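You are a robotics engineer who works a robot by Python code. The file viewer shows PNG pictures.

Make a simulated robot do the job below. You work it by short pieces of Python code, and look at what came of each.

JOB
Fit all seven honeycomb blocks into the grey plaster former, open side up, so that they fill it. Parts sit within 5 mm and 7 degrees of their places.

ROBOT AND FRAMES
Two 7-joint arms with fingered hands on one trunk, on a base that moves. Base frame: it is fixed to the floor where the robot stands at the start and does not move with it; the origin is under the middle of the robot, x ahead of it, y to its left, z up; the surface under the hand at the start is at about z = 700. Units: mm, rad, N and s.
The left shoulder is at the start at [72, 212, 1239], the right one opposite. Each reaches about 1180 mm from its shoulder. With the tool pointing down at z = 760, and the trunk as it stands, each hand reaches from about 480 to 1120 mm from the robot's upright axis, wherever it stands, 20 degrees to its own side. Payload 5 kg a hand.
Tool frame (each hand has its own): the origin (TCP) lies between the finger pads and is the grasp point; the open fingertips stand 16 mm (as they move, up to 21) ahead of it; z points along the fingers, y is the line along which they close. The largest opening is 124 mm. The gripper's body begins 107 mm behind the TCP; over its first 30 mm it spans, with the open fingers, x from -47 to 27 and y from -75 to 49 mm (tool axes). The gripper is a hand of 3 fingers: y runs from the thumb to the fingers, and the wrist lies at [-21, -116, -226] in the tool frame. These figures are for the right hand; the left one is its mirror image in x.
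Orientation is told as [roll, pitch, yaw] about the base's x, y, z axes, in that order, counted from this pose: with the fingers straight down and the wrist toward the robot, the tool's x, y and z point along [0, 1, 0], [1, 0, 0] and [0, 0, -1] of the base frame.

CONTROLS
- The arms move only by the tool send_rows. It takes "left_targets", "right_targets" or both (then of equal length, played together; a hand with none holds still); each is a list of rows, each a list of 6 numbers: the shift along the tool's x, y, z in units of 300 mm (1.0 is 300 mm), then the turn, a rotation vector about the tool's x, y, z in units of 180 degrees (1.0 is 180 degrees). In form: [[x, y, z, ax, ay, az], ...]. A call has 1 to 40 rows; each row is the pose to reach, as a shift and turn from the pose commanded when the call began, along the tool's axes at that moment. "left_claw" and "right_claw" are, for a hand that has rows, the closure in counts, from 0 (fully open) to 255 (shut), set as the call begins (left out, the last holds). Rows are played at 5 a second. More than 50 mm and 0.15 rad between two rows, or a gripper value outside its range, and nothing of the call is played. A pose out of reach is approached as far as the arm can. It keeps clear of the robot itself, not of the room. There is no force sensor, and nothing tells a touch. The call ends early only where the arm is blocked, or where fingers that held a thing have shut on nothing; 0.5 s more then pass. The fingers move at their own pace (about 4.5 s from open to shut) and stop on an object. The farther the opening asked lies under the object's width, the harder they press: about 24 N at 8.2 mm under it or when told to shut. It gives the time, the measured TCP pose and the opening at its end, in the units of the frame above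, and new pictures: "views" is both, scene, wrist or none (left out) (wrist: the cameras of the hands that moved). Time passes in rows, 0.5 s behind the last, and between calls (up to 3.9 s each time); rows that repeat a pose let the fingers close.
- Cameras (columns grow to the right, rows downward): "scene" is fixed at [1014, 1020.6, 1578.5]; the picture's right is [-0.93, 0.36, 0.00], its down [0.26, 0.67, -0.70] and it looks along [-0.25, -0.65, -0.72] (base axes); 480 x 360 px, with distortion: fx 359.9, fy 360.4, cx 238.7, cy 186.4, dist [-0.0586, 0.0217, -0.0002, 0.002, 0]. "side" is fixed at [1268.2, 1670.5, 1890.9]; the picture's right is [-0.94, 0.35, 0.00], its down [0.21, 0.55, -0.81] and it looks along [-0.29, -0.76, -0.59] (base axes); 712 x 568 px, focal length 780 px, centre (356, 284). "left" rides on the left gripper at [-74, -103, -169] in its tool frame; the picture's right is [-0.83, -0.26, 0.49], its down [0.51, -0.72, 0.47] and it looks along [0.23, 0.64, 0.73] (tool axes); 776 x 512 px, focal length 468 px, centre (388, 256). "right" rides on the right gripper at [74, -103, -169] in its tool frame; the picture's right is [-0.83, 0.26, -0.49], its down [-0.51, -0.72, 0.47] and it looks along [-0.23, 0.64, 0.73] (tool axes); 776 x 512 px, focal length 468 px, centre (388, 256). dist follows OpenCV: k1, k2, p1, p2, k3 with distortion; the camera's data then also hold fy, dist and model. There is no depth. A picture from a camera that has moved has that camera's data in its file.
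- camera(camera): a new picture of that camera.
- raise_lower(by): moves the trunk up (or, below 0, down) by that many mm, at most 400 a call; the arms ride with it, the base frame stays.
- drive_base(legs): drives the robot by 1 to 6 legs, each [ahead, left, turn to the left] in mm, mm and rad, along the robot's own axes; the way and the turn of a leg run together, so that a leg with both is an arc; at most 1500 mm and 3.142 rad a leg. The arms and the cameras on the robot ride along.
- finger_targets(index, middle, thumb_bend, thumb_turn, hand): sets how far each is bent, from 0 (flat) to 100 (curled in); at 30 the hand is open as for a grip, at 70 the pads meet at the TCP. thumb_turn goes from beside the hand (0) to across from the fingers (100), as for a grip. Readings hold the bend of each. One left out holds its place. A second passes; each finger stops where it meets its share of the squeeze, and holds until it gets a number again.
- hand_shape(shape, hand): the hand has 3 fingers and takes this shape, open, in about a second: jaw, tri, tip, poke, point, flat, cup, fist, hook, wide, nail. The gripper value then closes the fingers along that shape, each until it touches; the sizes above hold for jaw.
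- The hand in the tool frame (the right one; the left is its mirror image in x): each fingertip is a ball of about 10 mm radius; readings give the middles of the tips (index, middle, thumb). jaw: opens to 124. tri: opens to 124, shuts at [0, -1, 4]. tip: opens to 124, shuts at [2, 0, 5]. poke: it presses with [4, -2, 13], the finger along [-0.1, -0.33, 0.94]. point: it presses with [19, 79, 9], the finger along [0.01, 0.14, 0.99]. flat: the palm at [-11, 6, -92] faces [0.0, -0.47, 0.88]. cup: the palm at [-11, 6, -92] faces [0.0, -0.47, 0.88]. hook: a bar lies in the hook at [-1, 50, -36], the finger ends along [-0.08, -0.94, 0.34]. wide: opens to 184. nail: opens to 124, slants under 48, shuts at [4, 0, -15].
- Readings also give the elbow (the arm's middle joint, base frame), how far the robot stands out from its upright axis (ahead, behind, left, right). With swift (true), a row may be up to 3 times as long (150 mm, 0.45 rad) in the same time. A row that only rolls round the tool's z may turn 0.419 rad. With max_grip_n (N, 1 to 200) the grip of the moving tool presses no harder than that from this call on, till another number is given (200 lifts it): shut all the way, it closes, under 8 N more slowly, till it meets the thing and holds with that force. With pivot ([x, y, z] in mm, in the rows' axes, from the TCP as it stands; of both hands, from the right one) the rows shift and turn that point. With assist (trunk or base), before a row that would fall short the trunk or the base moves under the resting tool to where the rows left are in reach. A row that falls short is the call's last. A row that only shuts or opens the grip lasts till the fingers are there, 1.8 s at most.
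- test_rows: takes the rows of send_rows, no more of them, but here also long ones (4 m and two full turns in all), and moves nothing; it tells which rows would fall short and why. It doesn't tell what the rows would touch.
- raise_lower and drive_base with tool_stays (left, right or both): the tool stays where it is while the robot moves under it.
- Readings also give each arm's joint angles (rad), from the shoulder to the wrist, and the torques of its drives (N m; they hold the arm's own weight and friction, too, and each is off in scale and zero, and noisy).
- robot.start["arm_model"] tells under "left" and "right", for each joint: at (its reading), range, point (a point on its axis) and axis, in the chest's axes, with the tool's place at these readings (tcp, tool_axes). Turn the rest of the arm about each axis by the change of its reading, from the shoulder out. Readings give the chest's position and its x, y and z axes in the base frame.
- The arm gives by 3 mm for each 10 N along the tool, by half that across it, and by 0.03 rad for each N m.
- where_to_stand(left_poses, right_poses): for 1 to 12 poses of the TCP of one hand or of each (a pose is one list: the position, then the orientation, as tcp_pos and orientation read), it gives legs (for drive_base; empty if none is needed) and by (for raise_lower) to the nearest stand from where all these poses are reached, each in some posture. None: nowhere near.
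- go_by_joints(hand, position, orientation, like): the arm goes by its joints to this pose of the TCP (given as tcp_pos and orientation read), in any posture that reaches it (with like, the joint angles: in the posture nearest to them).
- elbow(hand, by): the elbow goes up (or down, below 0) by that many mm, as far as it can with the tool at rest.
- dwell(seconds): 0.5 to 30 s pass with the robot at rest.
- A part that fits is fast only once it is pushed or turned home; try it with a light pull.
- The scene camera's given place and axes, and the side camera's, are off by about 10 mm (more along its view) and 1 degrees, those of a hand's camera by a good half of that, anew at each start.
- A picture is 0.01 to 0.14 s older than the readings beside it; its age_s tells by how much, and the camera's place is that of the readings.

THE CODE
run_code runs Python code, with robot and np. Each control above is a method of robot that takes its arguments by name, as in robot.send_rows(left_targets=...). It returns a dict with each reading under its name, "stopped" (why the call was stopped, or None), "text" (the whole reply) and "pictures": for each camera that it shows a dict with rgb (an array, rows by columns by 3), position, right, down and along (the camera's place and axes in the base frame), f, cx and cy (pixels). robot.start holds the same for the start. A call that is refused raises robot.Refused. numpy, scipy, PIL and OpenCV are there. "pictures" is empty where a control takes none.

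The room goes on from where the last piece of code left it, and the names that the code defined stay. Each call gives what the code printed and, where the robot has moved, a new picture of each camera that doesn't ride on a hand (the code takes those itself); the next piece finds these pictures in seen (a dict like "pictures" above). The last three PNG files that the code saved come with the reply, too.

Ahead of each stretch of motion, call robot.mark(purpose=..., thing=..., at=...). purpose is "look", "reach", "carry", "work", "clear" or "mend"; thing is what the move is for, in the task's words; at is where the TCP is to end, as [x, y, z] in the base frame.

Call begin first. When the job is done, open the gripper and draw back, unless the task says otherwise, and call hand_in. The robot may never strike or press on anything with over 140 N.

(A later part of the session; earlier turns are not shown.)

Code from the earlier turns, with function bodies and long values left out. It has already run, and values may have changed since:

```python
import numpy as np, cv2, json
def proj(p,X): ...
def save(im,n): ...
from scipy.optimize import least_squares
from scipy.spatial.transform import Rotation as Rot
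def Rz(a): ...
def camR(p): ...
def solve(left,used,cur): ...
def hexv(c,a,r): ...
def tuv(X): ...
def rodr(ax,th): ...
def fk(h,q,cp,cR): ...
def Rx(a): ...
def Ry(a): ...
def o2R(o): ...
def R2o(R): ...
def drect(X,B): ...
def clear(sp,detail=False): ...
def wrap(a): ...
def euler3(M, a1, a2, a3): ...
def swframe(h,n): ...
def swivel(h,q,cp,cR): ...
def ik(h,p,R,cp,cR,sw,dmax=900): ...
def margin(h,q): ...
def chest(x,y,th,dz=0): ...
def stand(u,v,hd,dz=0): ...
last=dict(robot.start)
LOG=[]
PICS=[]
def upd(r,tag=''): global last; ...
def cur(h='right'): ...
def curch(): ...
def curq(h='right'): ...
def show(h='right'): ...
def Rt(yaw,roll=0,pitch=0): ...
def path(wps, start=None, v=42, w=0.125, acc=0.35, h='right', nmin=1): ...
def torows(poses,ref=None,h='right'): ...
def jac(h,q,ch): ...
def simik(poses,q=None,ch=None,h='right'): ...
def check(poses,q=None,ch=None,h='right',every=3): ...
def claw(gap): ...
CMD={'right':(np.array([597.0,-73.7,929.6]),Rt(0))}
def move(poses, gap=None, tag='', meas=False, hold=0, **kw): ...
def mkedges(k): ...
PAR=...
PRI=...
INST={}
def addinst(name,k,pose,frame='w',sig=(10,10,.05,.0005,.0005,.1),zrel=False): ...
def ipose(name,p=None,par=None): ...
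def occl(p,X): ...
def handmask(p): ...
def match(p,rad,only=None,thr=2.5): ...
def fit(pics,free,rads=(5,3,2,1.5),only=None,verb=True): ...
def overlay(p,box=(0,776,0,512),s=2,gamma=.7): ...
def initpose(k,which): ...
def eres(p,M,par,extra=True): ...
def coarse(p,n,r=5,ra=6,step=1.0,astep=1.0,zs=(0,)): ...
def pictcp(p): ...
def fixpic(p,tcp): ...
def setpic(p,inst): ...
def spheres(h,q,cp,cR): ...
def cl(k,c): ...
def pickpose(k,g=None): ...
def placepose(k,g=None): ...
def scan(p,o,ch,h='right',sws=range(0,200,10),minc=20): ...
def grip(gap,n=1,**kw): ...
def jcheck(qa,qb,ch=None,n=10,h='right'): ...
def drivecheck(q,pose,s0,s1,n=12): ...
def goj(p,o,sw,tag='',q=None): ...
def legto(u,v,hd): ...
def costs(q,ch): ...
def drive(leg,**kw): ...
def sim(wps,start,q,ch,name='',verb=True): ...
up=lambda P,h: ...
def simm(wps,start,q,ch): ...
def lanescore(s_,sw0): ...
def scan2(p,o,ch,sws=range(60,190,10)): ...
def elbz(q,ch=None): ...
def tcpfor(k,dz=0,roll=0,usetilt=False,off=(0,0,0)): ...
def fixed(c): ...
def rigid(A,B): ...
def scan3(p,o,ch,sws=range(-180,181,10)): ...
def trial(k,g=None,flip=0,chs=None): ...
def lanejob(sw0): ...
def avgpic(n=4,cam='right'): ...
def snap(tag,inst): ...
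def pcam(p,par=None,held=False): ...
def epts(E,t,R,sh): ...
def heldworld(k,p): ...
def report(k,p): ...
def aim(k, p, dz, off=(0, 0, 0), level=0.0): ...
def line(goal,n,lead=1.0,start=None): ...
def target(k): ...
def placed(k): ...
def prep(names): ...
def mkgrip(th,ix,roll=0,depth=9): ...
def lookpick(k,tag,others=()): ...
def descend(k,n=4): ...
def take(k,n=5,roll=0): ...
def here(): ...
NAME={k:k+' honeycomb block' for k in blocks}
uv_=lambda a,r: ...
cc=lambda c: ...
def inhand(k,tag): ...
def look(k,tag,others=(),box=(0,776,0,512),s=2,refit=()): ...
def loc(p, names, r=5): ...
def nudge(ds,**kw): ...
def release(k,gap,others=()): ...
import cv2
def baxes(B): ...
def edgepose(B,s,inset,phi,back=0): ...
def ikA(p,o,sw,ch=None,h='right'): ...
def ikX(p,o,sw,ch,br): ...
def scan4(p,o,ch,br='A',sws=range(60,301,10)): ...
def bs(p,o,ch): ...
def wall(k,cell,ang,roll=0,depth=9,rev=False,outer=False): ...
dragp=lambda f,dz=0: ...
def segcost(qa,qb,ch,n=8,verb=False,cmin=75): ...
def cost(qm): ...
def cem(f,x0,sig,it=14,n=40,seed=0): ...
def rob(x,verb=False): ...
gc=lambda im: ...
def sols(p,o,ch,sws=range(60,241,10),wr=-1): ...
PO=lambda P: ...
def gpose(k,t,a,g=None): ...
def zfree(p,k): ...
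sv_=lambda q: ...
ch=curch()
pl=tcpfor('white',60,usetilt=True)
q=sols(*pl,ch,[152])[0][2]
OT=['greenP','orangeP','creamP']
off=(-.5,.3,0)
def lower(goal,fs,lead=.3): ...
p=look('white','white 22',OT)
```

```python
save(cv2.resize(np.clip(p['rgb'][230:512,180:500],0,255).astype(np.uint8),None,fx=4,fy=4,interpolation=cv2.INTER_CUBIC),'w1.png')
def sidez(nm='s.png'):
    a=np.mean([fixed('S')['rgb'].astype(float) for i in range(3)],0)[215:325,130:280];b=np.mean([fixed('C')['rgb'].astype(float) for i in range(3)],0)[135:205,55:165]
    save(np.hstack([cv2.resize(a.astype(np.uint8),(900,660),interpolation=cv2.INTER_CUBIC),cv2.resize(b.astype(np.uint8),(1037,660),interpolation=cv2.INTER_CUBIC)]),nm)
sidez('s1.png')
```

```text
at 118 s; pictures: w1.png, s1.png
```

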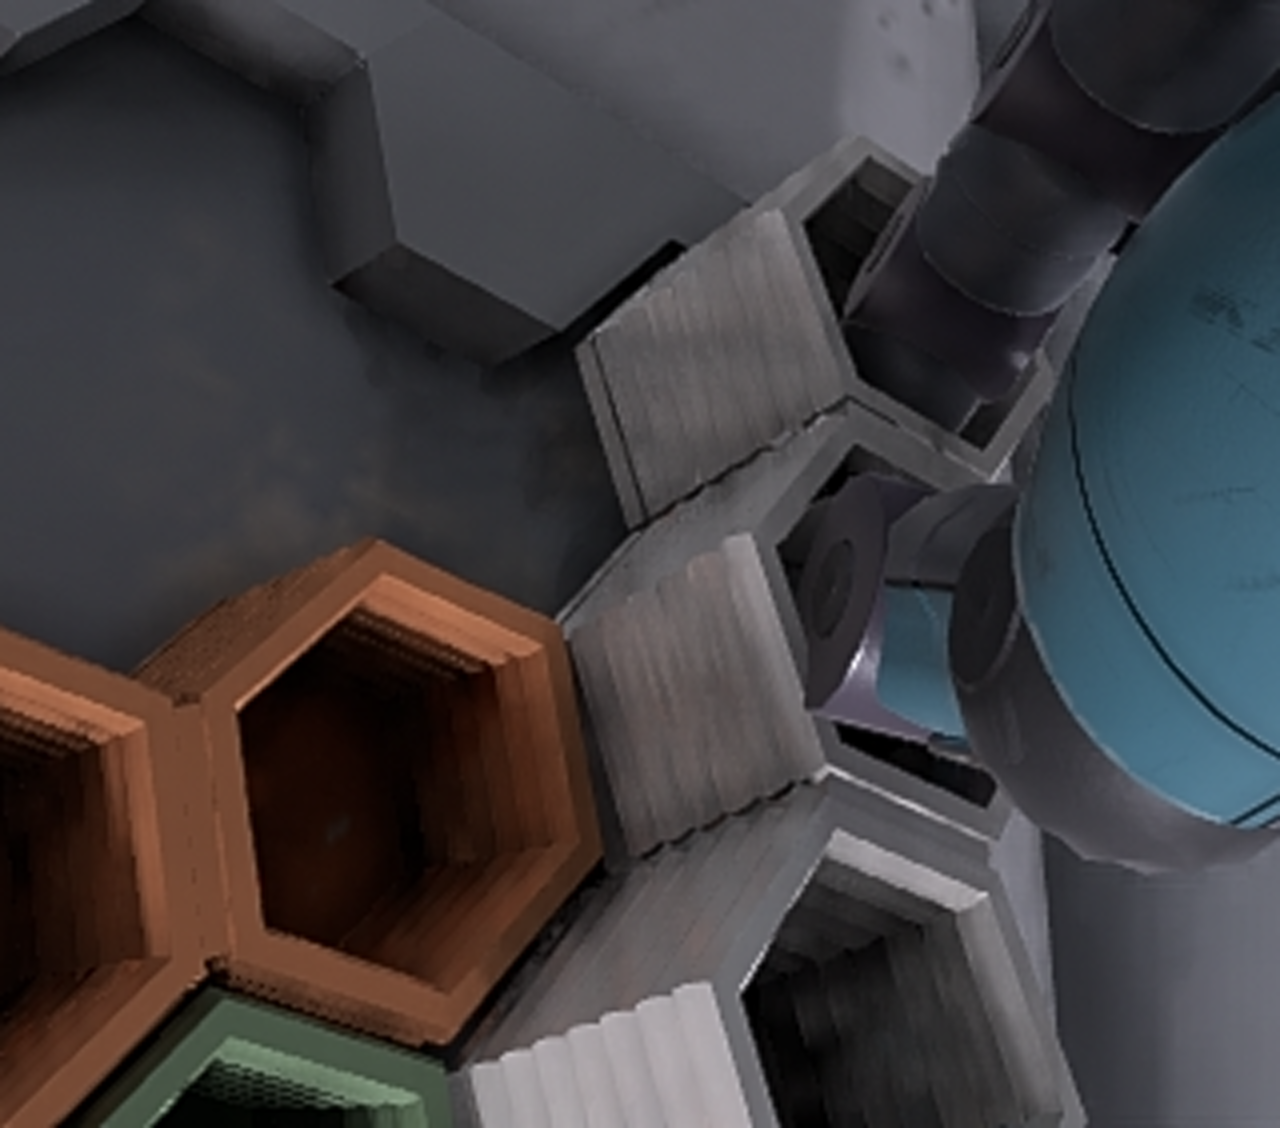

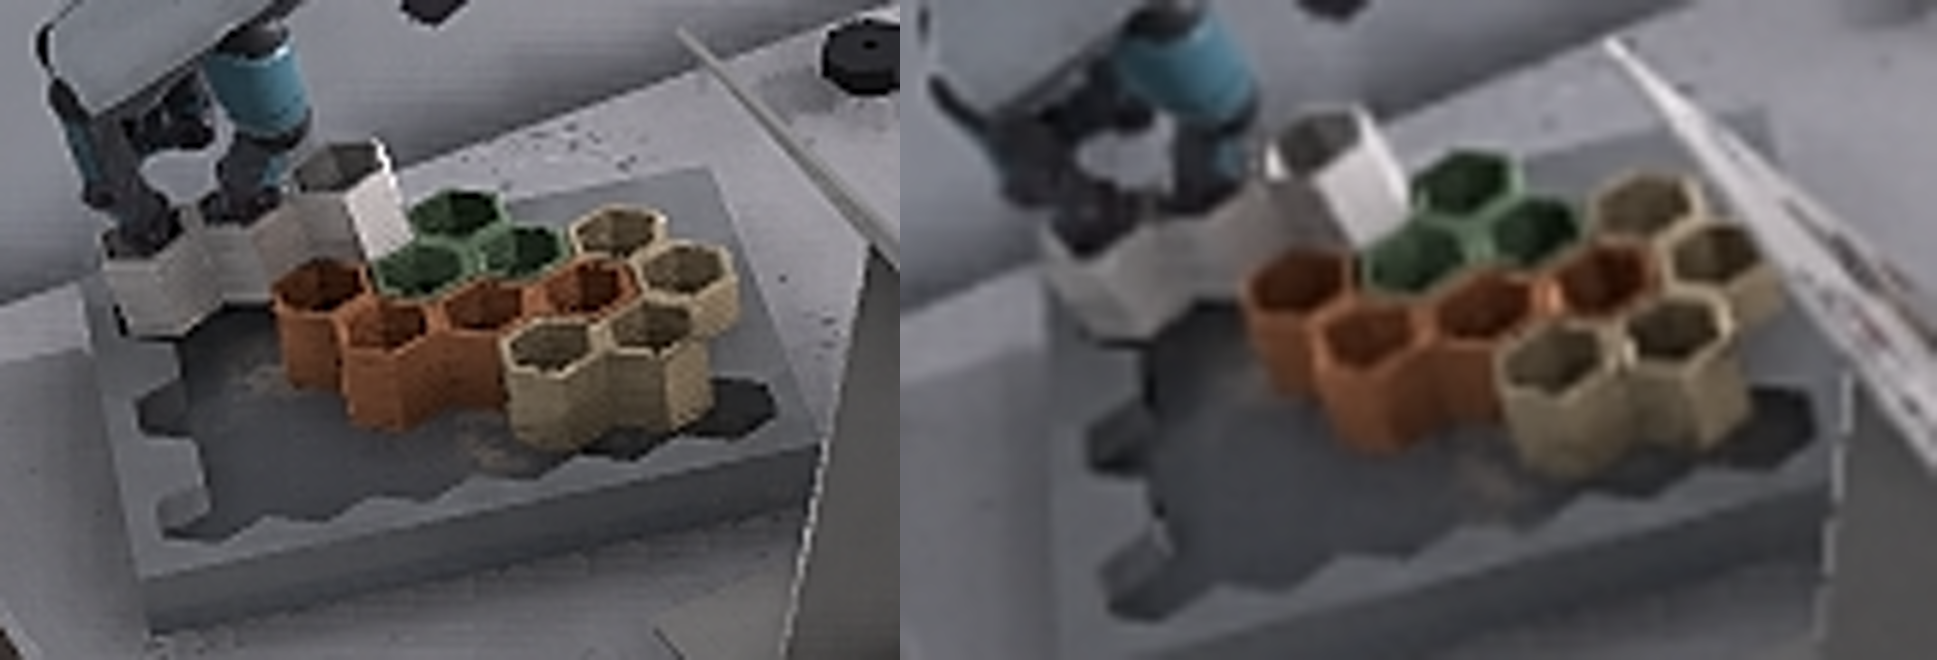

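```python
def pnp(p,n,pts,org=(0,0),sc=1):
    k=INST[n]['k'];sh=PAR['shape'];RR={'o':(19.6,0),'i':(16.85,0),'f':(20.45,-sh[4])}
    X=np.array([np.r_[cl(k,c)+uv_(a,RR[t][0]/np.cos(np.pi/6)),RR[t][1]] for c,a,t,_ in pts]);U=(np.array([x[3] for x in pts])+.5)/sc-.5+org
    c=pcam(p,held=INST[n]['frame']=='t')
    def f(v):
        par=dict(PAR);par[n]=v;t,R=ipose(n,p,par);return (proj(c,X@R.T+t)-U).ravel()
    s=least_squares(f,PAR[n]);PAR[n]=s.x;PRI[n]=(s.x.copy(),np.array([3,3,3,.08,.08,.1]));print('pnp rms',np.sqrt(np.mean(s.fun**2)),s.x[:3],np.degrees(s.x[3:]))
pnp(p,'whiteH',[(25,30,'o',(858,138)),(25,90,'o',(780,208)),(24,90,'o',(750,533)),(24,150,'o',(823,770)),(23,90,'o',(712,983)),(25,90,'f',(577,348)),(25,150,'f',(628,528)),(23,30,'i',(835,830)),(23,-30,'i',(987,895)),(23,90,'i',(738,995))],(180,230),4)
fit([p],['whiteH'],only=['whiteH'],rads=(2.5,2,1.5));loc(p,['former']+OT);report('white',p);save(overlay(p,(100,560,150,512),2.7),'w.png')
print([ (t,l['right_joint torques']) for t,l in LOG[-3:]])
for P_ in PICS:
    if 'n_'+P_['tag'] in PAR and 'former' in P_['inst']: print(P_['tag'],(camR(P_)@PAR['n_'+P_['tag']][:3]).round(2),P_['tcp'][0])
```

```text
pnp rms 0.5334276833635999 [-18.836  -1.122  12.036] [10.217  9.598  8.601]
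  white 22 {'whiteH': (29, 0.13)}
   whiteH [-18.81  -1.    12.43  10.31   9.92   8.57] +- [0.39 0.3  0.77 0.22 0.28 0.21]
  white 22 {'former': (36, 0.07), 'greenP': (5, 0.09), 'orangeP': (45, 0.21)}
   n_white 22 [-0.06 -2.1   0.06  0.03 -0.    0.03] +- [0.32 0.32 0.24 0.07 0.08 0.06]
   greenP [1067.9   -11.43  754.55   -0.01    0.01   -1.26] +- [0.17 0.29 0.2  0.06 0.06 0.39]
   orangeP [1084.87   27.74  754.57   -0.     -0.04   -1.54] +- [0.14 0.17 0.18 0.06 0.06 0.12]
   creamP [1011.81   47.42  754.51    0.05    0.01   -1.63] +- [0.5  0.5  0.2  0.06 0.06 0.46]
   placed green [-0.31 -0.15  0.16] [-0.01  0.01  0.4 ]
   placed orange [-0.26 -0.02  0.18] [-0.   -0.04  0.11]
   placed cream [-0.19 -0.69  0.13] [0.05 0.01 0.02]
white top off [ 4.38 -0.86 25.98] foot off [-2.33 -0.54 26.57] yaw off 0.49 lean [10.   -0.47] 
  feet [[-1.7, -0.9, 33.9], [-2.3, -0.5, 26.6], [-3.0, -0.2, 19.2]] 
  cmd-meas [-1.19  0.42  0.58] [ 0.08 -0.22 -0.34]
[('', [-12.66, 23.03, 4.57, -11.45, -0.36, 0.18, 0.34]), ('', [-12.85, 23.0, 4.39, -11.42, -0.45, -0.08, 0.26]), ('', [-11.5, 21.3, 2.9, -9.42, -0.14, -0.04, 0.17])]
start [-0.56  0.46 -0.04] [597.1 -73.8 929.3]
over green [-0.39 -0.06  0.72] [548.6 -52.  790.9]
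green up [-0.78  0.16  0.09] [559.  -48.9 805.5]
green lane [-0.25 -0.35 -0.62] [672.2 -27.2 825.2]
green lane2 [ 0.8  -0.4  -0.41] [750.7 -53.3 841.9]
green lane3 [0.29 0.35 0.25] [869.8  -0.7 885.1]
green lane4 [ 0.24 -0.41  0.41] [874.2  14.2 885. ]
green hov [-0.48  0.27 -0.07] [1080.1  -19.   823.4]
green hov2 [0.2  0.18 0.72] [1077.6  -16.3  767.8]
green in [-0.55  0.15  0.34] [1077.1  -19.4  743.7]
green rel [0.38 0.74 0.43] [1075.9  -20.2  741.4]
orange hov [ 1.78  1.6  -0.4 ] [1112.5   32.5  798.5]
orange low [-0.21  1.96  0.06] [1113.7   28.5  749.9]
orange in [-0.23  1.34  0.02] [1111.9   28.3  743.3]
orange rel [-0.17  1.17 -0.26] [1111.6   28.   743.4]
over cream [0. 0. 0.] [865.1 -27.7 783.3]
cream hov [-2.52  0.94 -0.42] [994.3  18.  804.5]
cream 44 [-3.07  0.64  0.39] [997.   18.8 787.9]
cream 21 [-1.56  0.26 -0.36] [995.1  18.8 764.9]
cream 13 [-2.56  0.76  1.21] [997.2  19.3 759.1]
cream 10 [-3.43  0.53  0.46] [998.1  19.5 754.1]
cream in [-0.57  0.14 -0.15] [994.6  18.7 745.2]
cream rel [-0.84  0.19 -0.33] [994.7  18.5 744.7]
white 60 [ 0.39 -0.08 -0.18] [1173.8  -42.6  805.8]
white 44 [ 0.53  0.95 -0.26] [1172.8  -43.9  788.8]
white 22 [1.71 1.01 0.67] [1172.6  -44.3  767.3]
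at 118 s; pictures: w.png
```

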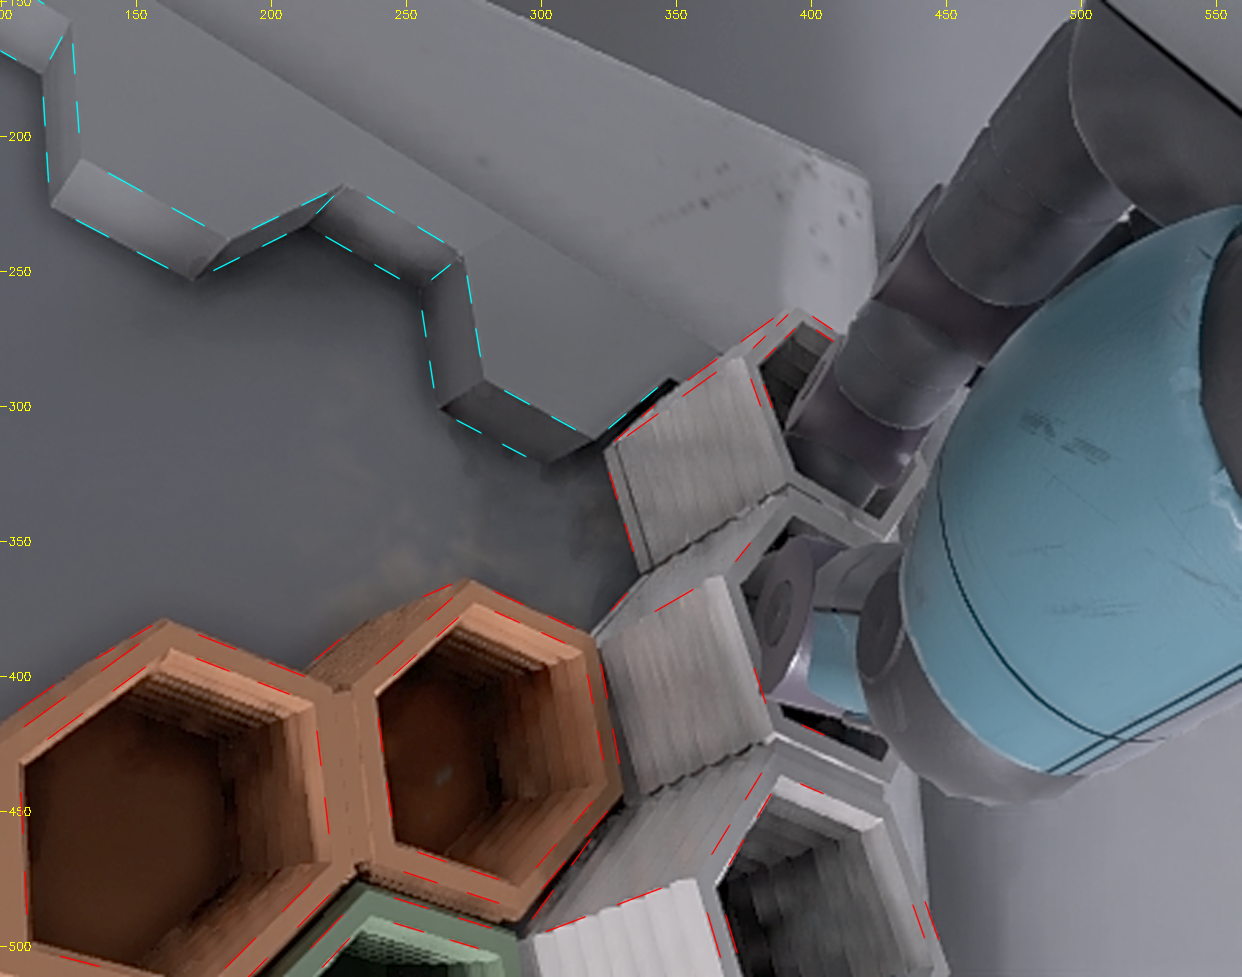

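```python
robot.mark(purpose='mend',thing=NAME['white'],at=(cur()[0]+[2,0,6]).tolist())
vA=np.array([-22.27,-.03,9.19,*np.radians([11.75,.1,7.38])]);vB=PAR['whiteH'].copy()
nudge([(1,-.2,3),(1.8,-.3,6)])
def relook(k,tag,others,cands):
    p=snap(tag,[k+'H','former']+list(others));PRI['n_'+tag]=(np.zeros(6),np.array([2,2,2,.0015,.0015,.0015]));out=[]
    for v in cands:
        PAR[k+'H']=v.copy();PRI[k+'H']=(v.copy(),np.array([2,2,1,.08,.08,.1]));fit([p],[k+'H'],only=[k+'H'],rads=(4,2.5,1.5),verb=False)
        M=match(p,1.5,[k+'H']);r=np.abs(eres(p,M,PAR));out.append((np.sum(np.exp(-r**2/.5)),PAR[k+'H'].copy()))
    print([round(o[0],1) for o in out]);v=max(out,key=lambda t:t[0])[1];PAR[k+'H']=v;PRI[k+'H']=(v.copy(),np.array([2,2,1,.08,.08,.1]));fit([p],[k+'H'],only=[k+'H'],rads=(2,1.5))
    loc(p,['former']+list(others));report(k,p);save(overlay(p,(100,560,150,512),2.7),'w.png');return p
p=relook('white','white eased',OT,[vA+(vB-vA)*f for f in np.linspace(0,1.1,10)])
```

```text
t 118.7 stopped None tcp [1173.3, -45.0, 772.6] ori [-11.46   0.    -8.65] gap 5.4 [[6.3, 13.3, 6.0], [-13.0, -2.5, -70.8], [0.9, -10.5, 2.8]] [67.0, 100.0, 69.0, 100.0]
  q [ 1.447  2.014 -2.187  1.257  1.187 -0.358  1.438] sw 156.5 clear {'wall': (62, 5)} chest [ 121.   172.7 1247.6] base [118.0, 117.6, 1.477] tq [-12.07, 22.27, 3.79, -11.17, -0.47, -0.03, 0.26]
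[np.float64(8.9), np.float64(10.5), np.float64(9.8), np.float64(8.0), np.float64(7.8), np.float64(7.9), np.float64(5.7), np.float64(7.3), np.float64(6.9), np.float64(7.7)]
  white eased {'whiteH': (21, 0.31)}
   whiteH [-22.83  -0.68   9.57  12.97   3.72   6.91] +- [0.36 0.33 0.79 0.36 0.29 0.24]
  white eased {'former': (37, 0.11), 'greenP': (5, 0.02), 'orangeP': (45, 0.19)}
   n_white eased [-0.4  -2.06 -0.64 -0.02 -0.02  0.02] +- [0.31 0.33 0.28 0.07 0.07 0.06]
   greenP [1067.81  -11.73  754.57   -0.01    0.01   -1.3 ] +- [0.18 0.29 0.2  0.06 0.06 0.39]
   orangeP [1084.5    28.35  754.44   -0.     -0.04   -0.71] +- [0.15 0.17 0.18 0.06 0.06 0.12]
   creamP [1011.81   47.42  754.51    0.05    0.01   -1.63] +- [0.5  0.5  0.2  0.06 0.06 0.46]
   placed green [-0.4  -0.45  0.18] [-0.01  0.01  0.36]
   placed orange [-0.64  0.59  0.05] [-0.   -0.04  0.94]
   placed cream [-0.19 -0.69  0.13] [0.05 0.01 0.02]
white top off [ 0.37 -0.7  28.54] foot off [-1.93  0.7  28.63] yaw off -0.42 lean [ 3.43 -2.09] 
  feet [[-1.8, 1.0, 31.2], [-1.9, 0.7, 28.6], [-2.0, 0.4, 26.1]] 
  cmd-meas [-0.09  0.82  1.28] [ 0.05 -0.05 -0.45]
at 119 s; pictures: scene, side, w.png
```

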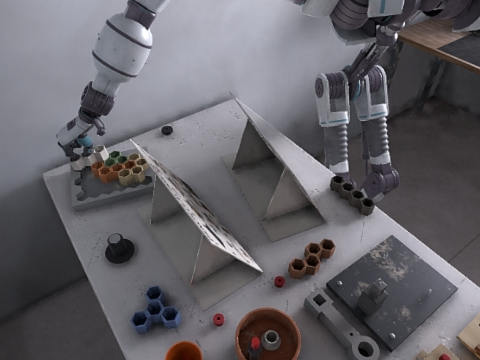

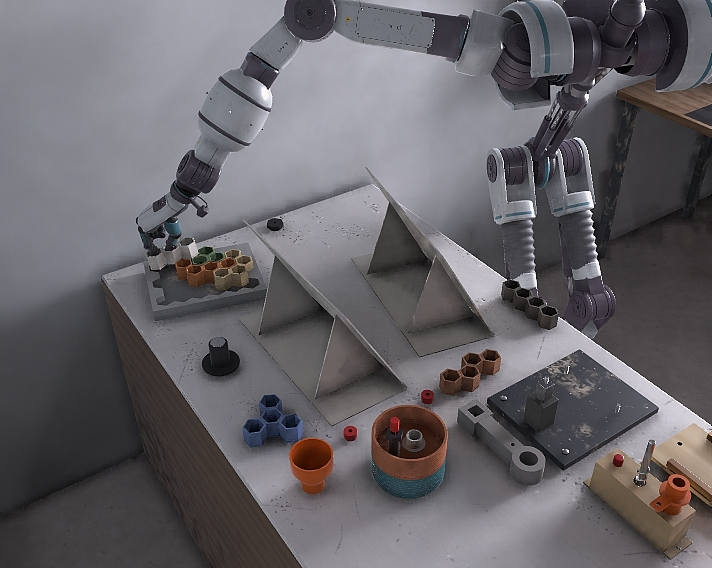

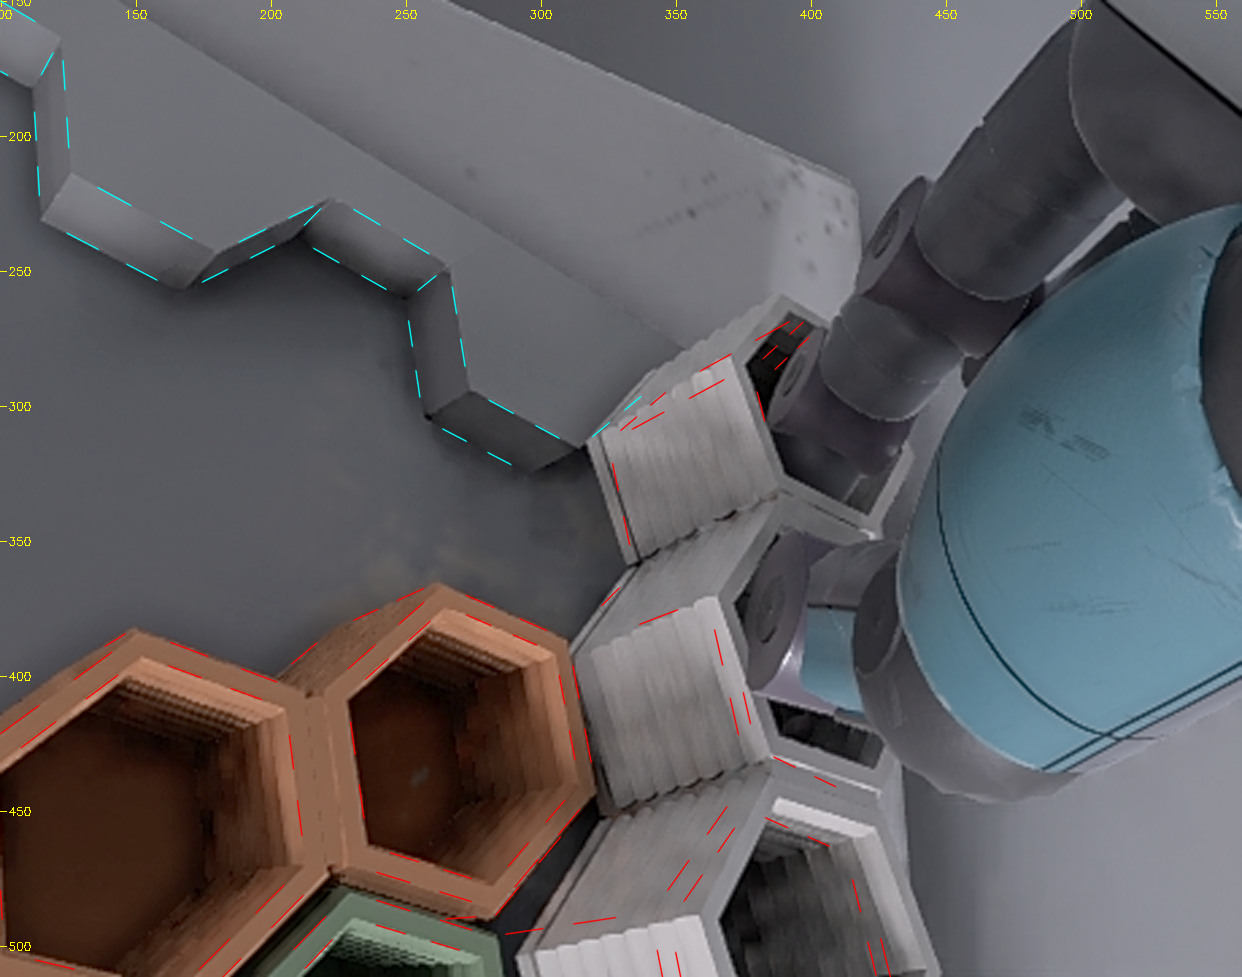

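```python
pnp(p,'whiteH',[(25,30,'o',(781,294)),(25,90,'o',(729,354)),(24,90,'o',(716,595)),(24,150,'o',(770,752)),(23,90,'o',(700,914)),(25,90,'f',(586,441)),(25,150,'f',(626,563)),(23,30,'i',(776,797)),(23,-30,'i',(871,826)),(23,90,'i',(718,924)),(23,90,'f',(518,952))],(100,150),2.7)
fit([p],['whiteH'],only=['whiteH'],rads=(2.5,2,1.5));loc(p,['former']+OT);report('white',p);save(overlay(p,(100,560,150,512),2.7),'w.png')
print(last['right_fingertips'])
```

```text
pnp rms 0.5807321738113793 [-19.402  -0.993   9.959] [12.628  6.408 13.632]
  white eased {'whiteH': (30, 0.08)}
   whiteH [-19.97  -0.67  11.12  12.38   6.92  13.14] +- [0.33 0.26 0.65 0.2  0.26 0.22]
  white eased {'former': (36, 0.13), 'greenP': (5, 0.01), 'orangeP': (46, 0.18)}
   n_white eased [-0.54 -2.03 -0.27  0.   -0.03  0.03] +- [0.33 0.33 0.27 0.07 0.08 0.06]
   greenP [1067.98  -11.64  754.56   -0.01    0.01   -1.29] +- [0.18 0.29 0.2  0.06 0.06 0.39]
   orangeP [1084.55   28.49  754.49   -0.     -0.05   -0.7 ] +- [0.15 0.18 0.18 0.06 0.06 0.12]
   creamP [1011.81   47.42  754.51    0.05    0.01   -1.63] +- [0.5  0.5  0.2  0.06 0.06 0.46]
   placed green [-0.23 -0.36  0.17] [-0.01  0.01  0.36]
   placed orange [-0.58  0.73  0.1 ] [-0.   -0.05  0.96]
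   placed cream [-0.19 -0.69  0.13] [0.05 0.01 0.02]
white top off [ 3.48 -0.85 29.7 ] foot off [-0.97  0.52 29.98] yaw off 5.60 lean [ 6.63 -2.03] 
  feet [[-0.6, -3.6, 34.7], [-1.0, 0.5, 30.0], [-1.3, 4.6, 25.2]] 
  cmd-meas [-0.09  0.82  1.28] [ 0.05 -0.05 -0.45]
[[6.3, 13.3, 6.0], [-13.0, -2.5, -70.8], [0.9, -10.5, 2.8]]
at 119 s; pictures: w.png
```

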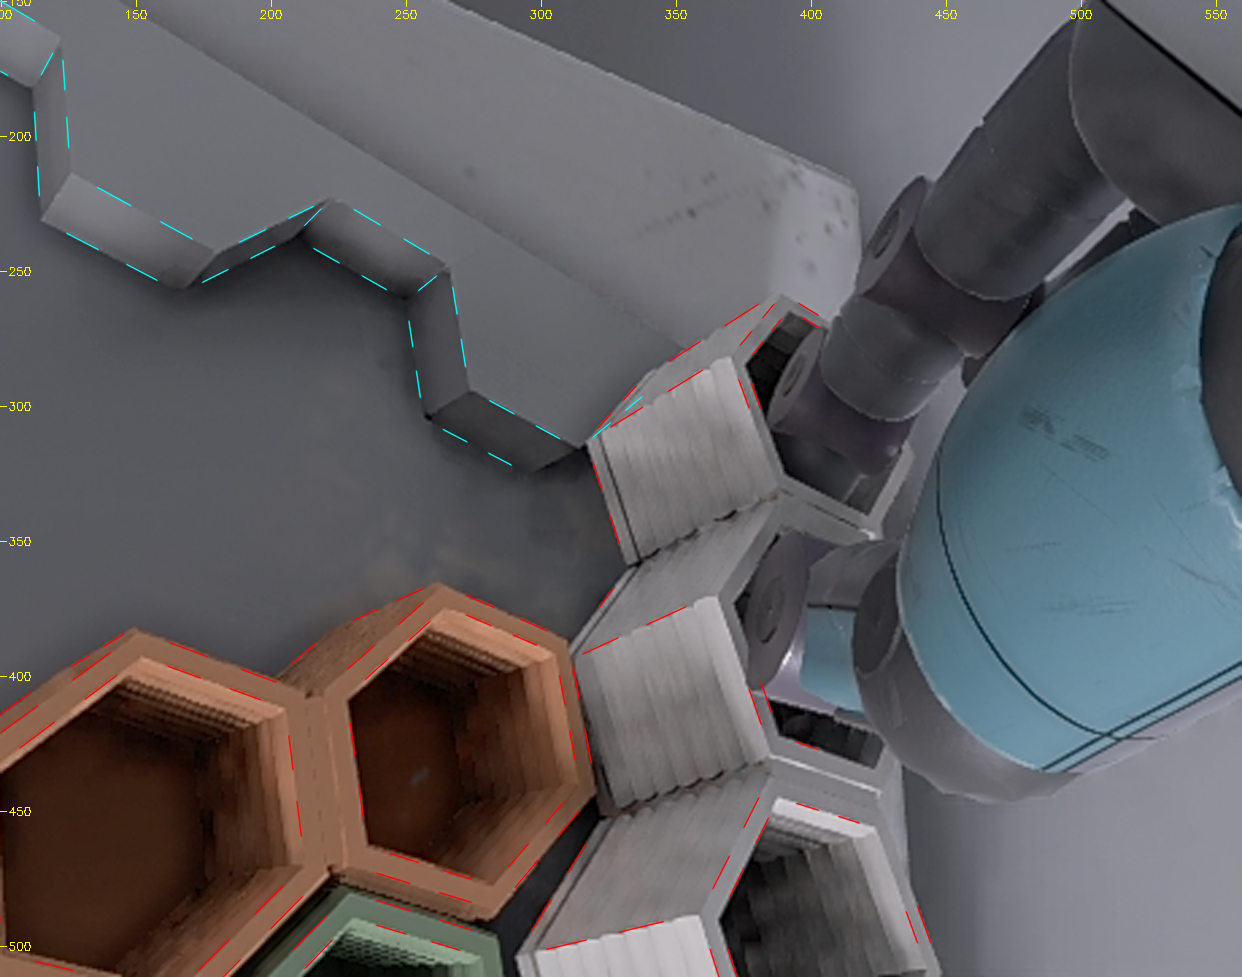

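```python
robot.mark(purpose='carry',thing=NAME['white'],at=tcpfor('white',0,usetilt=True)[0].tolist())
vB=PAR['whiteH'].copy()
ps=line(aim('white',p,26,(0,-.2,0),level=1),4,.9);check(ps,every=9);move(ps)
def variants(v,n=0):
    out=[v.copy()]
    R0_=Rot.from_rotvec([v[3],v[4],0]).as_matrix()@Rz(v[5]);c=np.array([-1,2,-4.])
    for d in([0,3,0],[0,-3,0],[0,0,3],[0,0,-3],[3,0,0],[-3,0,0],[0,6,0],[0,-6,0],[0,0,-6],[0,-3,-3],[0,3,-3],[6,0,0],[-6,0,0]):
        D=Rot.from_rotvec(R0_@np.radians(d)).as_matrix();Rh=D@R0_;z=Rh[:,2];ax=np.cross([0,0,1],z);rv=ax/(np.linalg.norm(ax)+1e-9)*np.arccos(z[2]);Y=Rot.from_rotvec(rv).as_matrix().T@Rh
        out.append(np.r_[c+D@(v[:3]-c),rv[:2],v[5]+wrap(np.arctan2(Y[1,0],Y[0,0])-v[5])])
    return out
p=relook('white','white 26',OT,variants(vB))
```

```text
2 [1170.  -46.  773.] q [ 1.55  2.05 -2.2   1.34  0.83 -0.55  1.78] sw 150 {'wall': (61, 6)} 
   3 [1170.  -46.  773.] q [ 1.55  2.05 -2.2   1.34  0.83 -0.55  1.78] sw 150 {'wall': (61, 6)} 
t 119.9 stopped None tcp [1170.1, -45.6, 773.0] ori [-12.49  -6.88 -14.44] gap 5.7 [[4.9, 12.1, 5.5], [-13.0, -2.5, -70.8], [0.9, -10.5, 2.8]] [68.0, 100.0, 69.0, 100.0]
  q [ 1.545  2.049 -2.194  1.339  0.833 -0.55   1.785] sw 150.6 clear {'wall': (62, 6)} chest [ 121.4  172.6 1247.6] base [118.1, 117.6, 1.477] tq [-12.67, 18.04, 5.3, -10.02, -0.52, -0.37, 0.25]
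[np.float64(10.9), np.float64(8.7), np.float64(11.1), np.float64(9.1), np.float64(11.9), np.float64(8.1), np.float64(8.8), np.float64(11.1), np.float64(21.5), np.float64(8.2), np.float64(21.6), np.float64(11.4), np.float64(8.4), np.float64(10.9)]
  white 26 {'whiteH': (25, 0.11)}
   whiteH [-21.55  -0.53   9.56  12.24   2.92  10.47] +- [0.31 0.25 0.64 0.27 0.29 0.21]
  white 26 {'former': (30, 0.1), 'greenP': (2, 0.4), 'orangeP': (42, 0.14)}
   n_white 26 [-0.03 -1.01  0.52  0.01 -0.05  0.  ] +- [0.34 0.32 0.25 0.07 0.08 0.06]
   greenP [1067.79  -11.36  754.54   -0.01    0.02   -1.03] +- [0.22 0.5  0.2  0.06 0.06 0.44]
   orangeP [1084.49   28.67  754.45   -0.     -0.04   -0.85] +- [0.15 0.19 0.18 0.06 0.06 0.11]
   creamP [1011.81   47.42  754.51    0.05    0.01   -1.63] +- [0.5  0.5  0.2  0.06 0.06 0.46]
   placed green [-0.41 -0.08  0.15] [-0.01  0.02  0.63]
   placed orange [-0.65  0.92  0.06] [-0.   -0.04  0.8 ]
   placed cream [-0.19 -0.69  0.13] [0.05 0.01 0.02]
white top off [-1.86 -0.19 25.39] foot off [ 0.67 -0.99 25.48] yaw off -2.59 lean [-3.78  1.18] 
  feet [[0.9, 0.9, 22.7], [0.7, -1.0, 25.5], [0.5, -2.9, 28.3]] 
  cmd-meas [ 0.12 -0.11 -0.42] [ 0.11 -0.08 -0.05]
at 120 s; pictures: scene, side, w.png
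```

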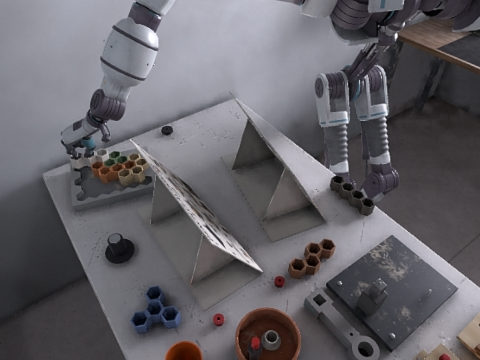

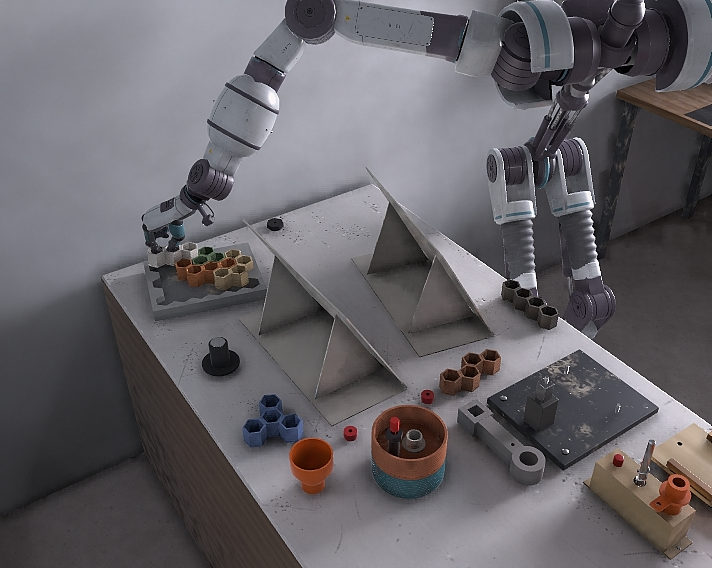

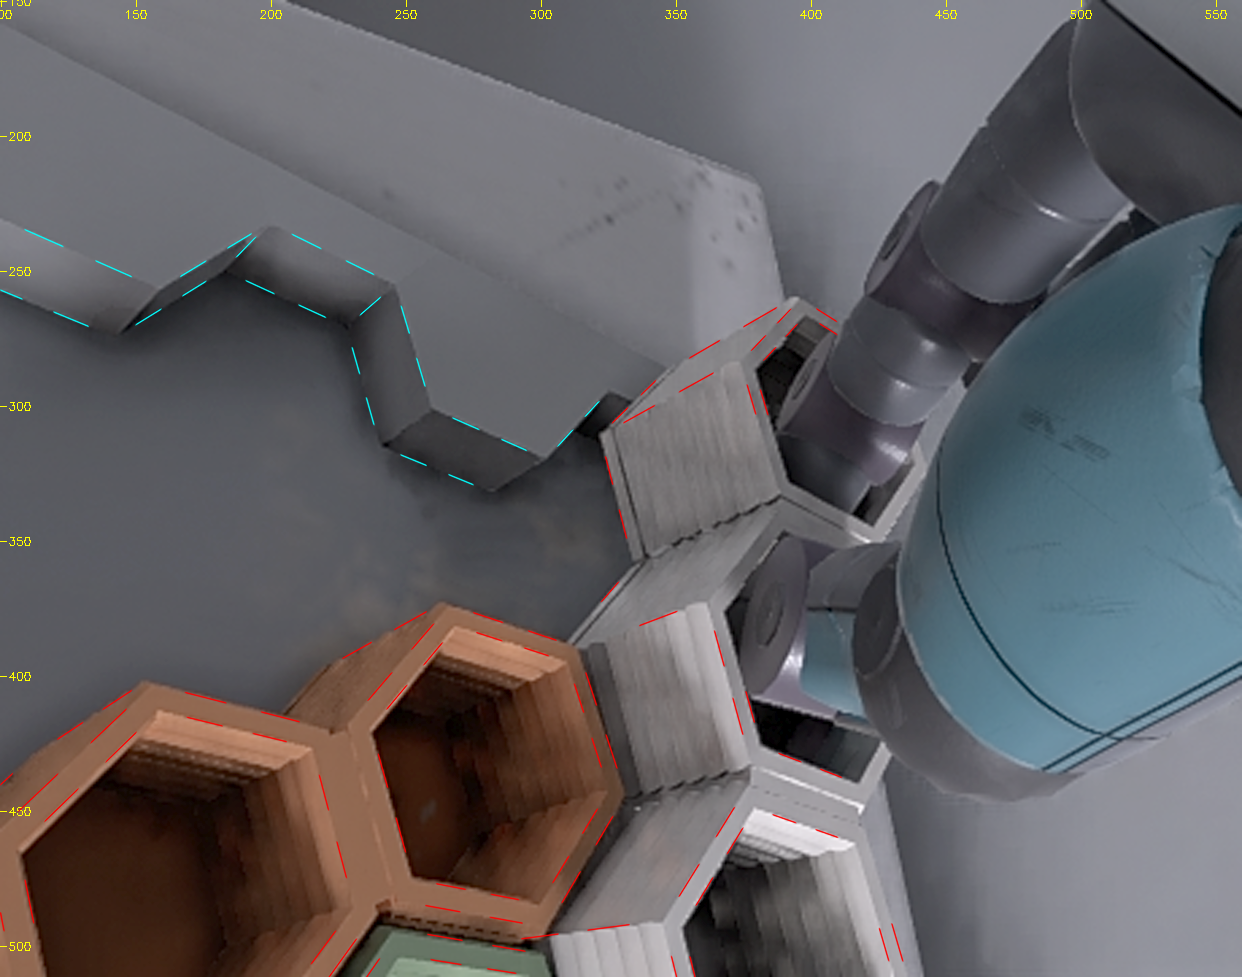

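```python
vB=PAR['whiteH'].copy()
ps=line(aim('white',p,22,(-.3,.25,0),level=1),3,.9);move(ps)
p=relook('white','white 22b',OT,variants(vB))
```

```text
t 120.8 stopped None tcp [1171.5, -44.2, 767.6] ori [-11.97  -3.09 -11.97] gap 5.7 [[4.9, 12.1, 5.5], [-13.0, -2.5, -70.8], [1.3, -11.6, 3.8]] [68.0, 100.0, 69.0, 100.0]
  q [ 1.499  2.023 -2.199  1.292  0.988 -0.447  1.646] sw 153.9 clear {'wall': (63, 5)} chest [ 121.1  172.6 1247.6] base [118.0, 117.6, 1.477] tq [-11.49, 20.05, 3.86, -10.67, -0.4, -0.28, 0.33]
[np.float64(25.1), np.float64(12.2), np.float64(24.5), np.float64(11.3), np.float64(25.1), np.float64(12.5), np.float64(25.1), np.float64(8.1), np.float64(13.7), np.float64(9.1), np.float64(11.7), np.float64(11.8), np.float64(10.1), np.float64(12.2)]
  white 22b {'whiteH': (29, 0.09)}
   whiteH [-22.    -0.03   9.63  12.43   2.1    9.47] +- [0.28 0.22 0.57 0.24 0.26 0.2 ]
  white 22b {'former': (36, 0.11), 'greenP': (4, 0.43), 'orangeP': (44, 0.16)}
   n_white 22b [-0.02 -1.36 -0.08  0.02 -0.04 -0.03] +- [0.33 0.32 0.24 0.07 0.08 0.06]
   greenP [1067.74  -11.36  754.54   -0.01    0.01   -1.11] +- [0.2  0.5  0.2  0.06 0.06 0.43]
   orangeP [1084.51   28.6   754.45    0.     -0.04   -0.82] +- [0.14 0.19 0.18 0.06 0.06 0.12]
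   creamP [1011.81   47.42  754.51    0.05    0.01   -1.63] +- [0.5  0.5  0.2  0.06 0.06 0.46]
   placed green [-0.47 -0.08  0.16] [-0.01  0.01  0.54]
   placed orange [-0.63  0.85  0.05] [ 0.   -0.04  0.83]
   placed cream [-0.19 -0.69  0.13] [0.05 0.01 0.02]
white top off [-0.68  1.15 21.93] foot off [ 0.03  1.32 21.93] yaw off -1.01 lean [-1.06 -0.26] 
  feet [[0.1, 2.1, 21.2], [0.0, 1.3, 21.9], [-0.0, 0.6, 22.7]] 
  cmd-meas [0.1  0.   0.11] [-0.16  0.17  0.07]
at 121 s; pictures: scene, side, w.png
```

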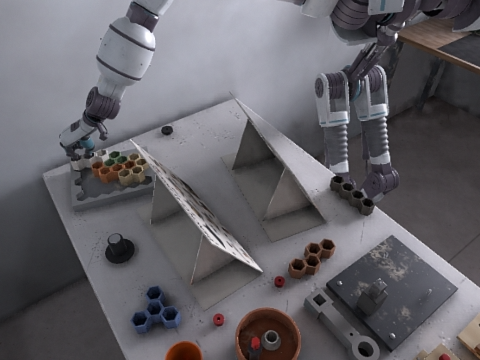

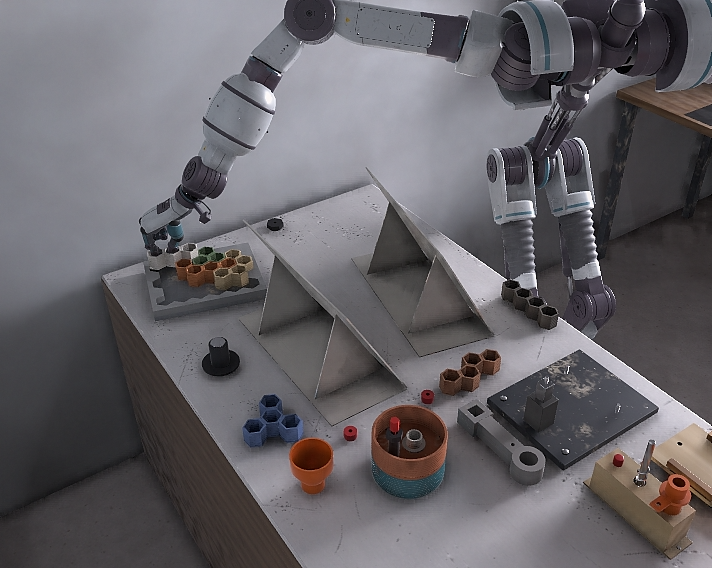

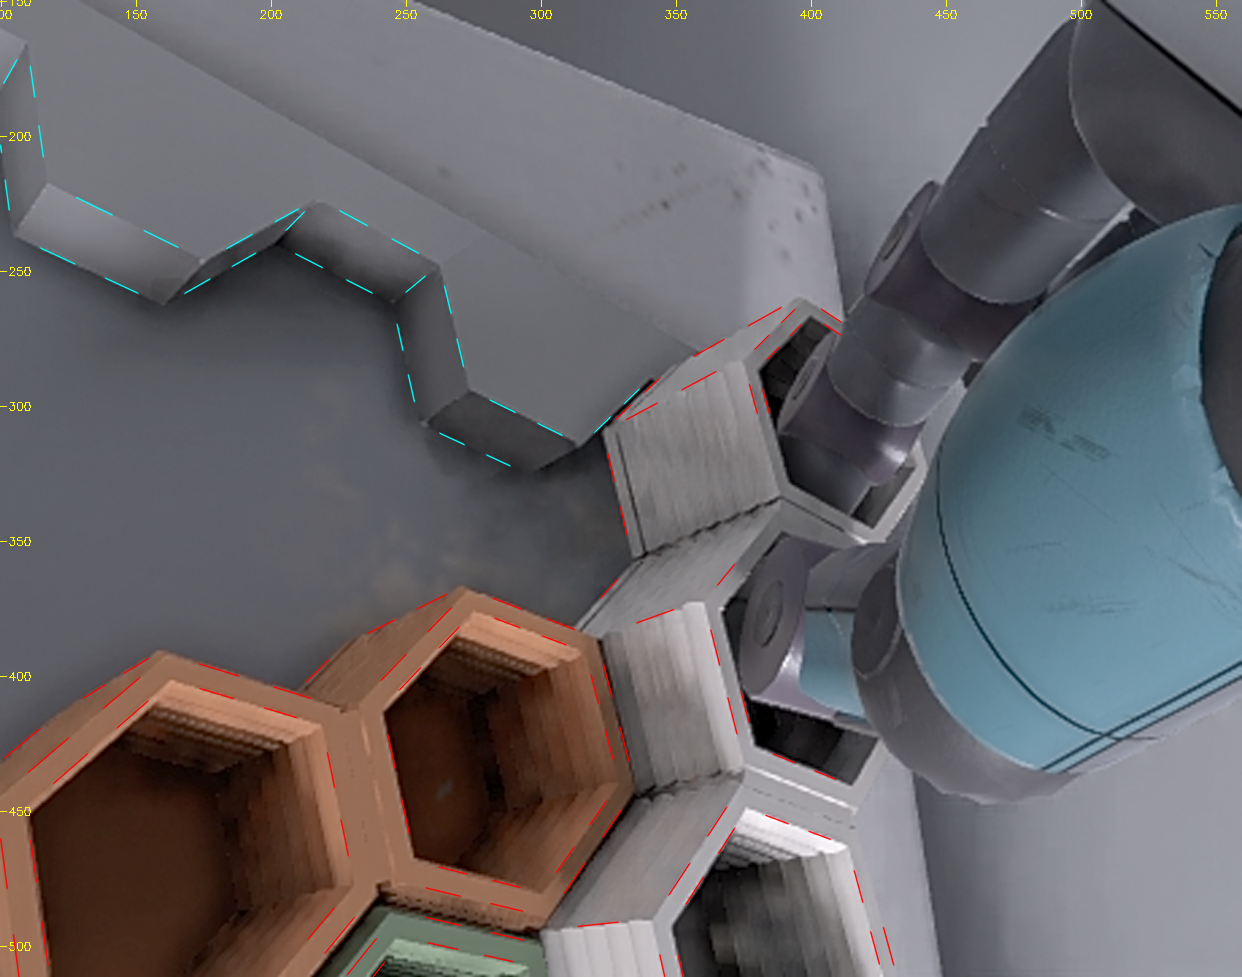

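```python
vB=PAR['whiteH'].copy()
move(lower(aim('white',p,13.5,(-.55,.45,0),level=1),(.1,.3,.65,1.0),.15))
p=relook('white','white 13',OT,variants(vB))
```

```text
t 121.9 stopped None tcp [1172.1, -43.6, 760.1] ori [-12.83  -2.06 -10.83] gap 5.5 [[2.7, 12.4, 5.4], [-13.0, -2.5, -70.8], [1.3, -11.6, 3.8]] [68.0, 100.0, 69.0, 100.0]
  q [ 1.485  1.998 -2.218  1.265  1.038 -0.417  1.602] sw 156.1 clear {'wall': (62, 6)} chest [ 121.   172.8 1247.6] base [118.0, 117.6, 1.477] tq [-11.15, 20.68, 3.85, -10.99, -0.42, -0.25, 0.28]
[np.float64(13.7), np.float64(9.2), np.float64(25.5), np.float64(6.8), np.float64(15.0), np.float64(12.0), np.float64(11.7), np.float64(8.1), np.float64(25.9), np.float64(14.5), np.float64(25.4), np.float64(11.5), np.float64(12.7), np.float64(13.3)]
  white 13 {'whiteH': (28, 0.08)}
   whiteH [-22.87   0.52   8.6   12.52  -1.02   6.83] +- [0.27 0.22 0.56 0.24 0.28 0.19]
  white 13 {'former': (35, 0.13), 'greenP': (2, 0.21), 'orangeP': (45, 0.24)}
   n_white 13 [ 0.72 -0.99  0.2   0.02 -0.05  0.02] +- [0.32 0.31 0.24 0.07 0.08 0.06]
   greenP [1068.35  -11.38  754.56   -0.01    0.01   -1.16] +- [0.21 0.5  0.2  0.06 0.06 0.43]
   orangeP [1084.83   28.84  754.45   -0.02   -0.04   -0.15] +- [0.15 0.19 0.18 0.06 0.06 0.11]
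   creamP [1011.81   47.42  754.51    0.05    0.01   -1.63] +- [0.5  0.5  0.2  0.06 0.06 0.46]
   placed green [ 0.14 -0.1   0.17] [-0.01  0.01  0.49]
   placed orange [-0.31  1.09  0.06] [-0.02 -0.04  1.5 ]
   placed cream [-0.19 -0.69  0.13] [0.05 0.01 0.02]
white top off [-0.84  1.1  13.75] foot off [ 1.15  0.55 13.8 ] yaw off -2.21 lean [-2.96  0.83] 
  feet [[1.3, 2.2, 11.6], [1.1, 0.5, 13.8], [1.0, -1.1, 16.0]] 
  cmd-meas [-0.42 -0.98 -1.16] [ 0.21  0.05 -0.03]
at 122 s; pictures: scene, side, w.png
```

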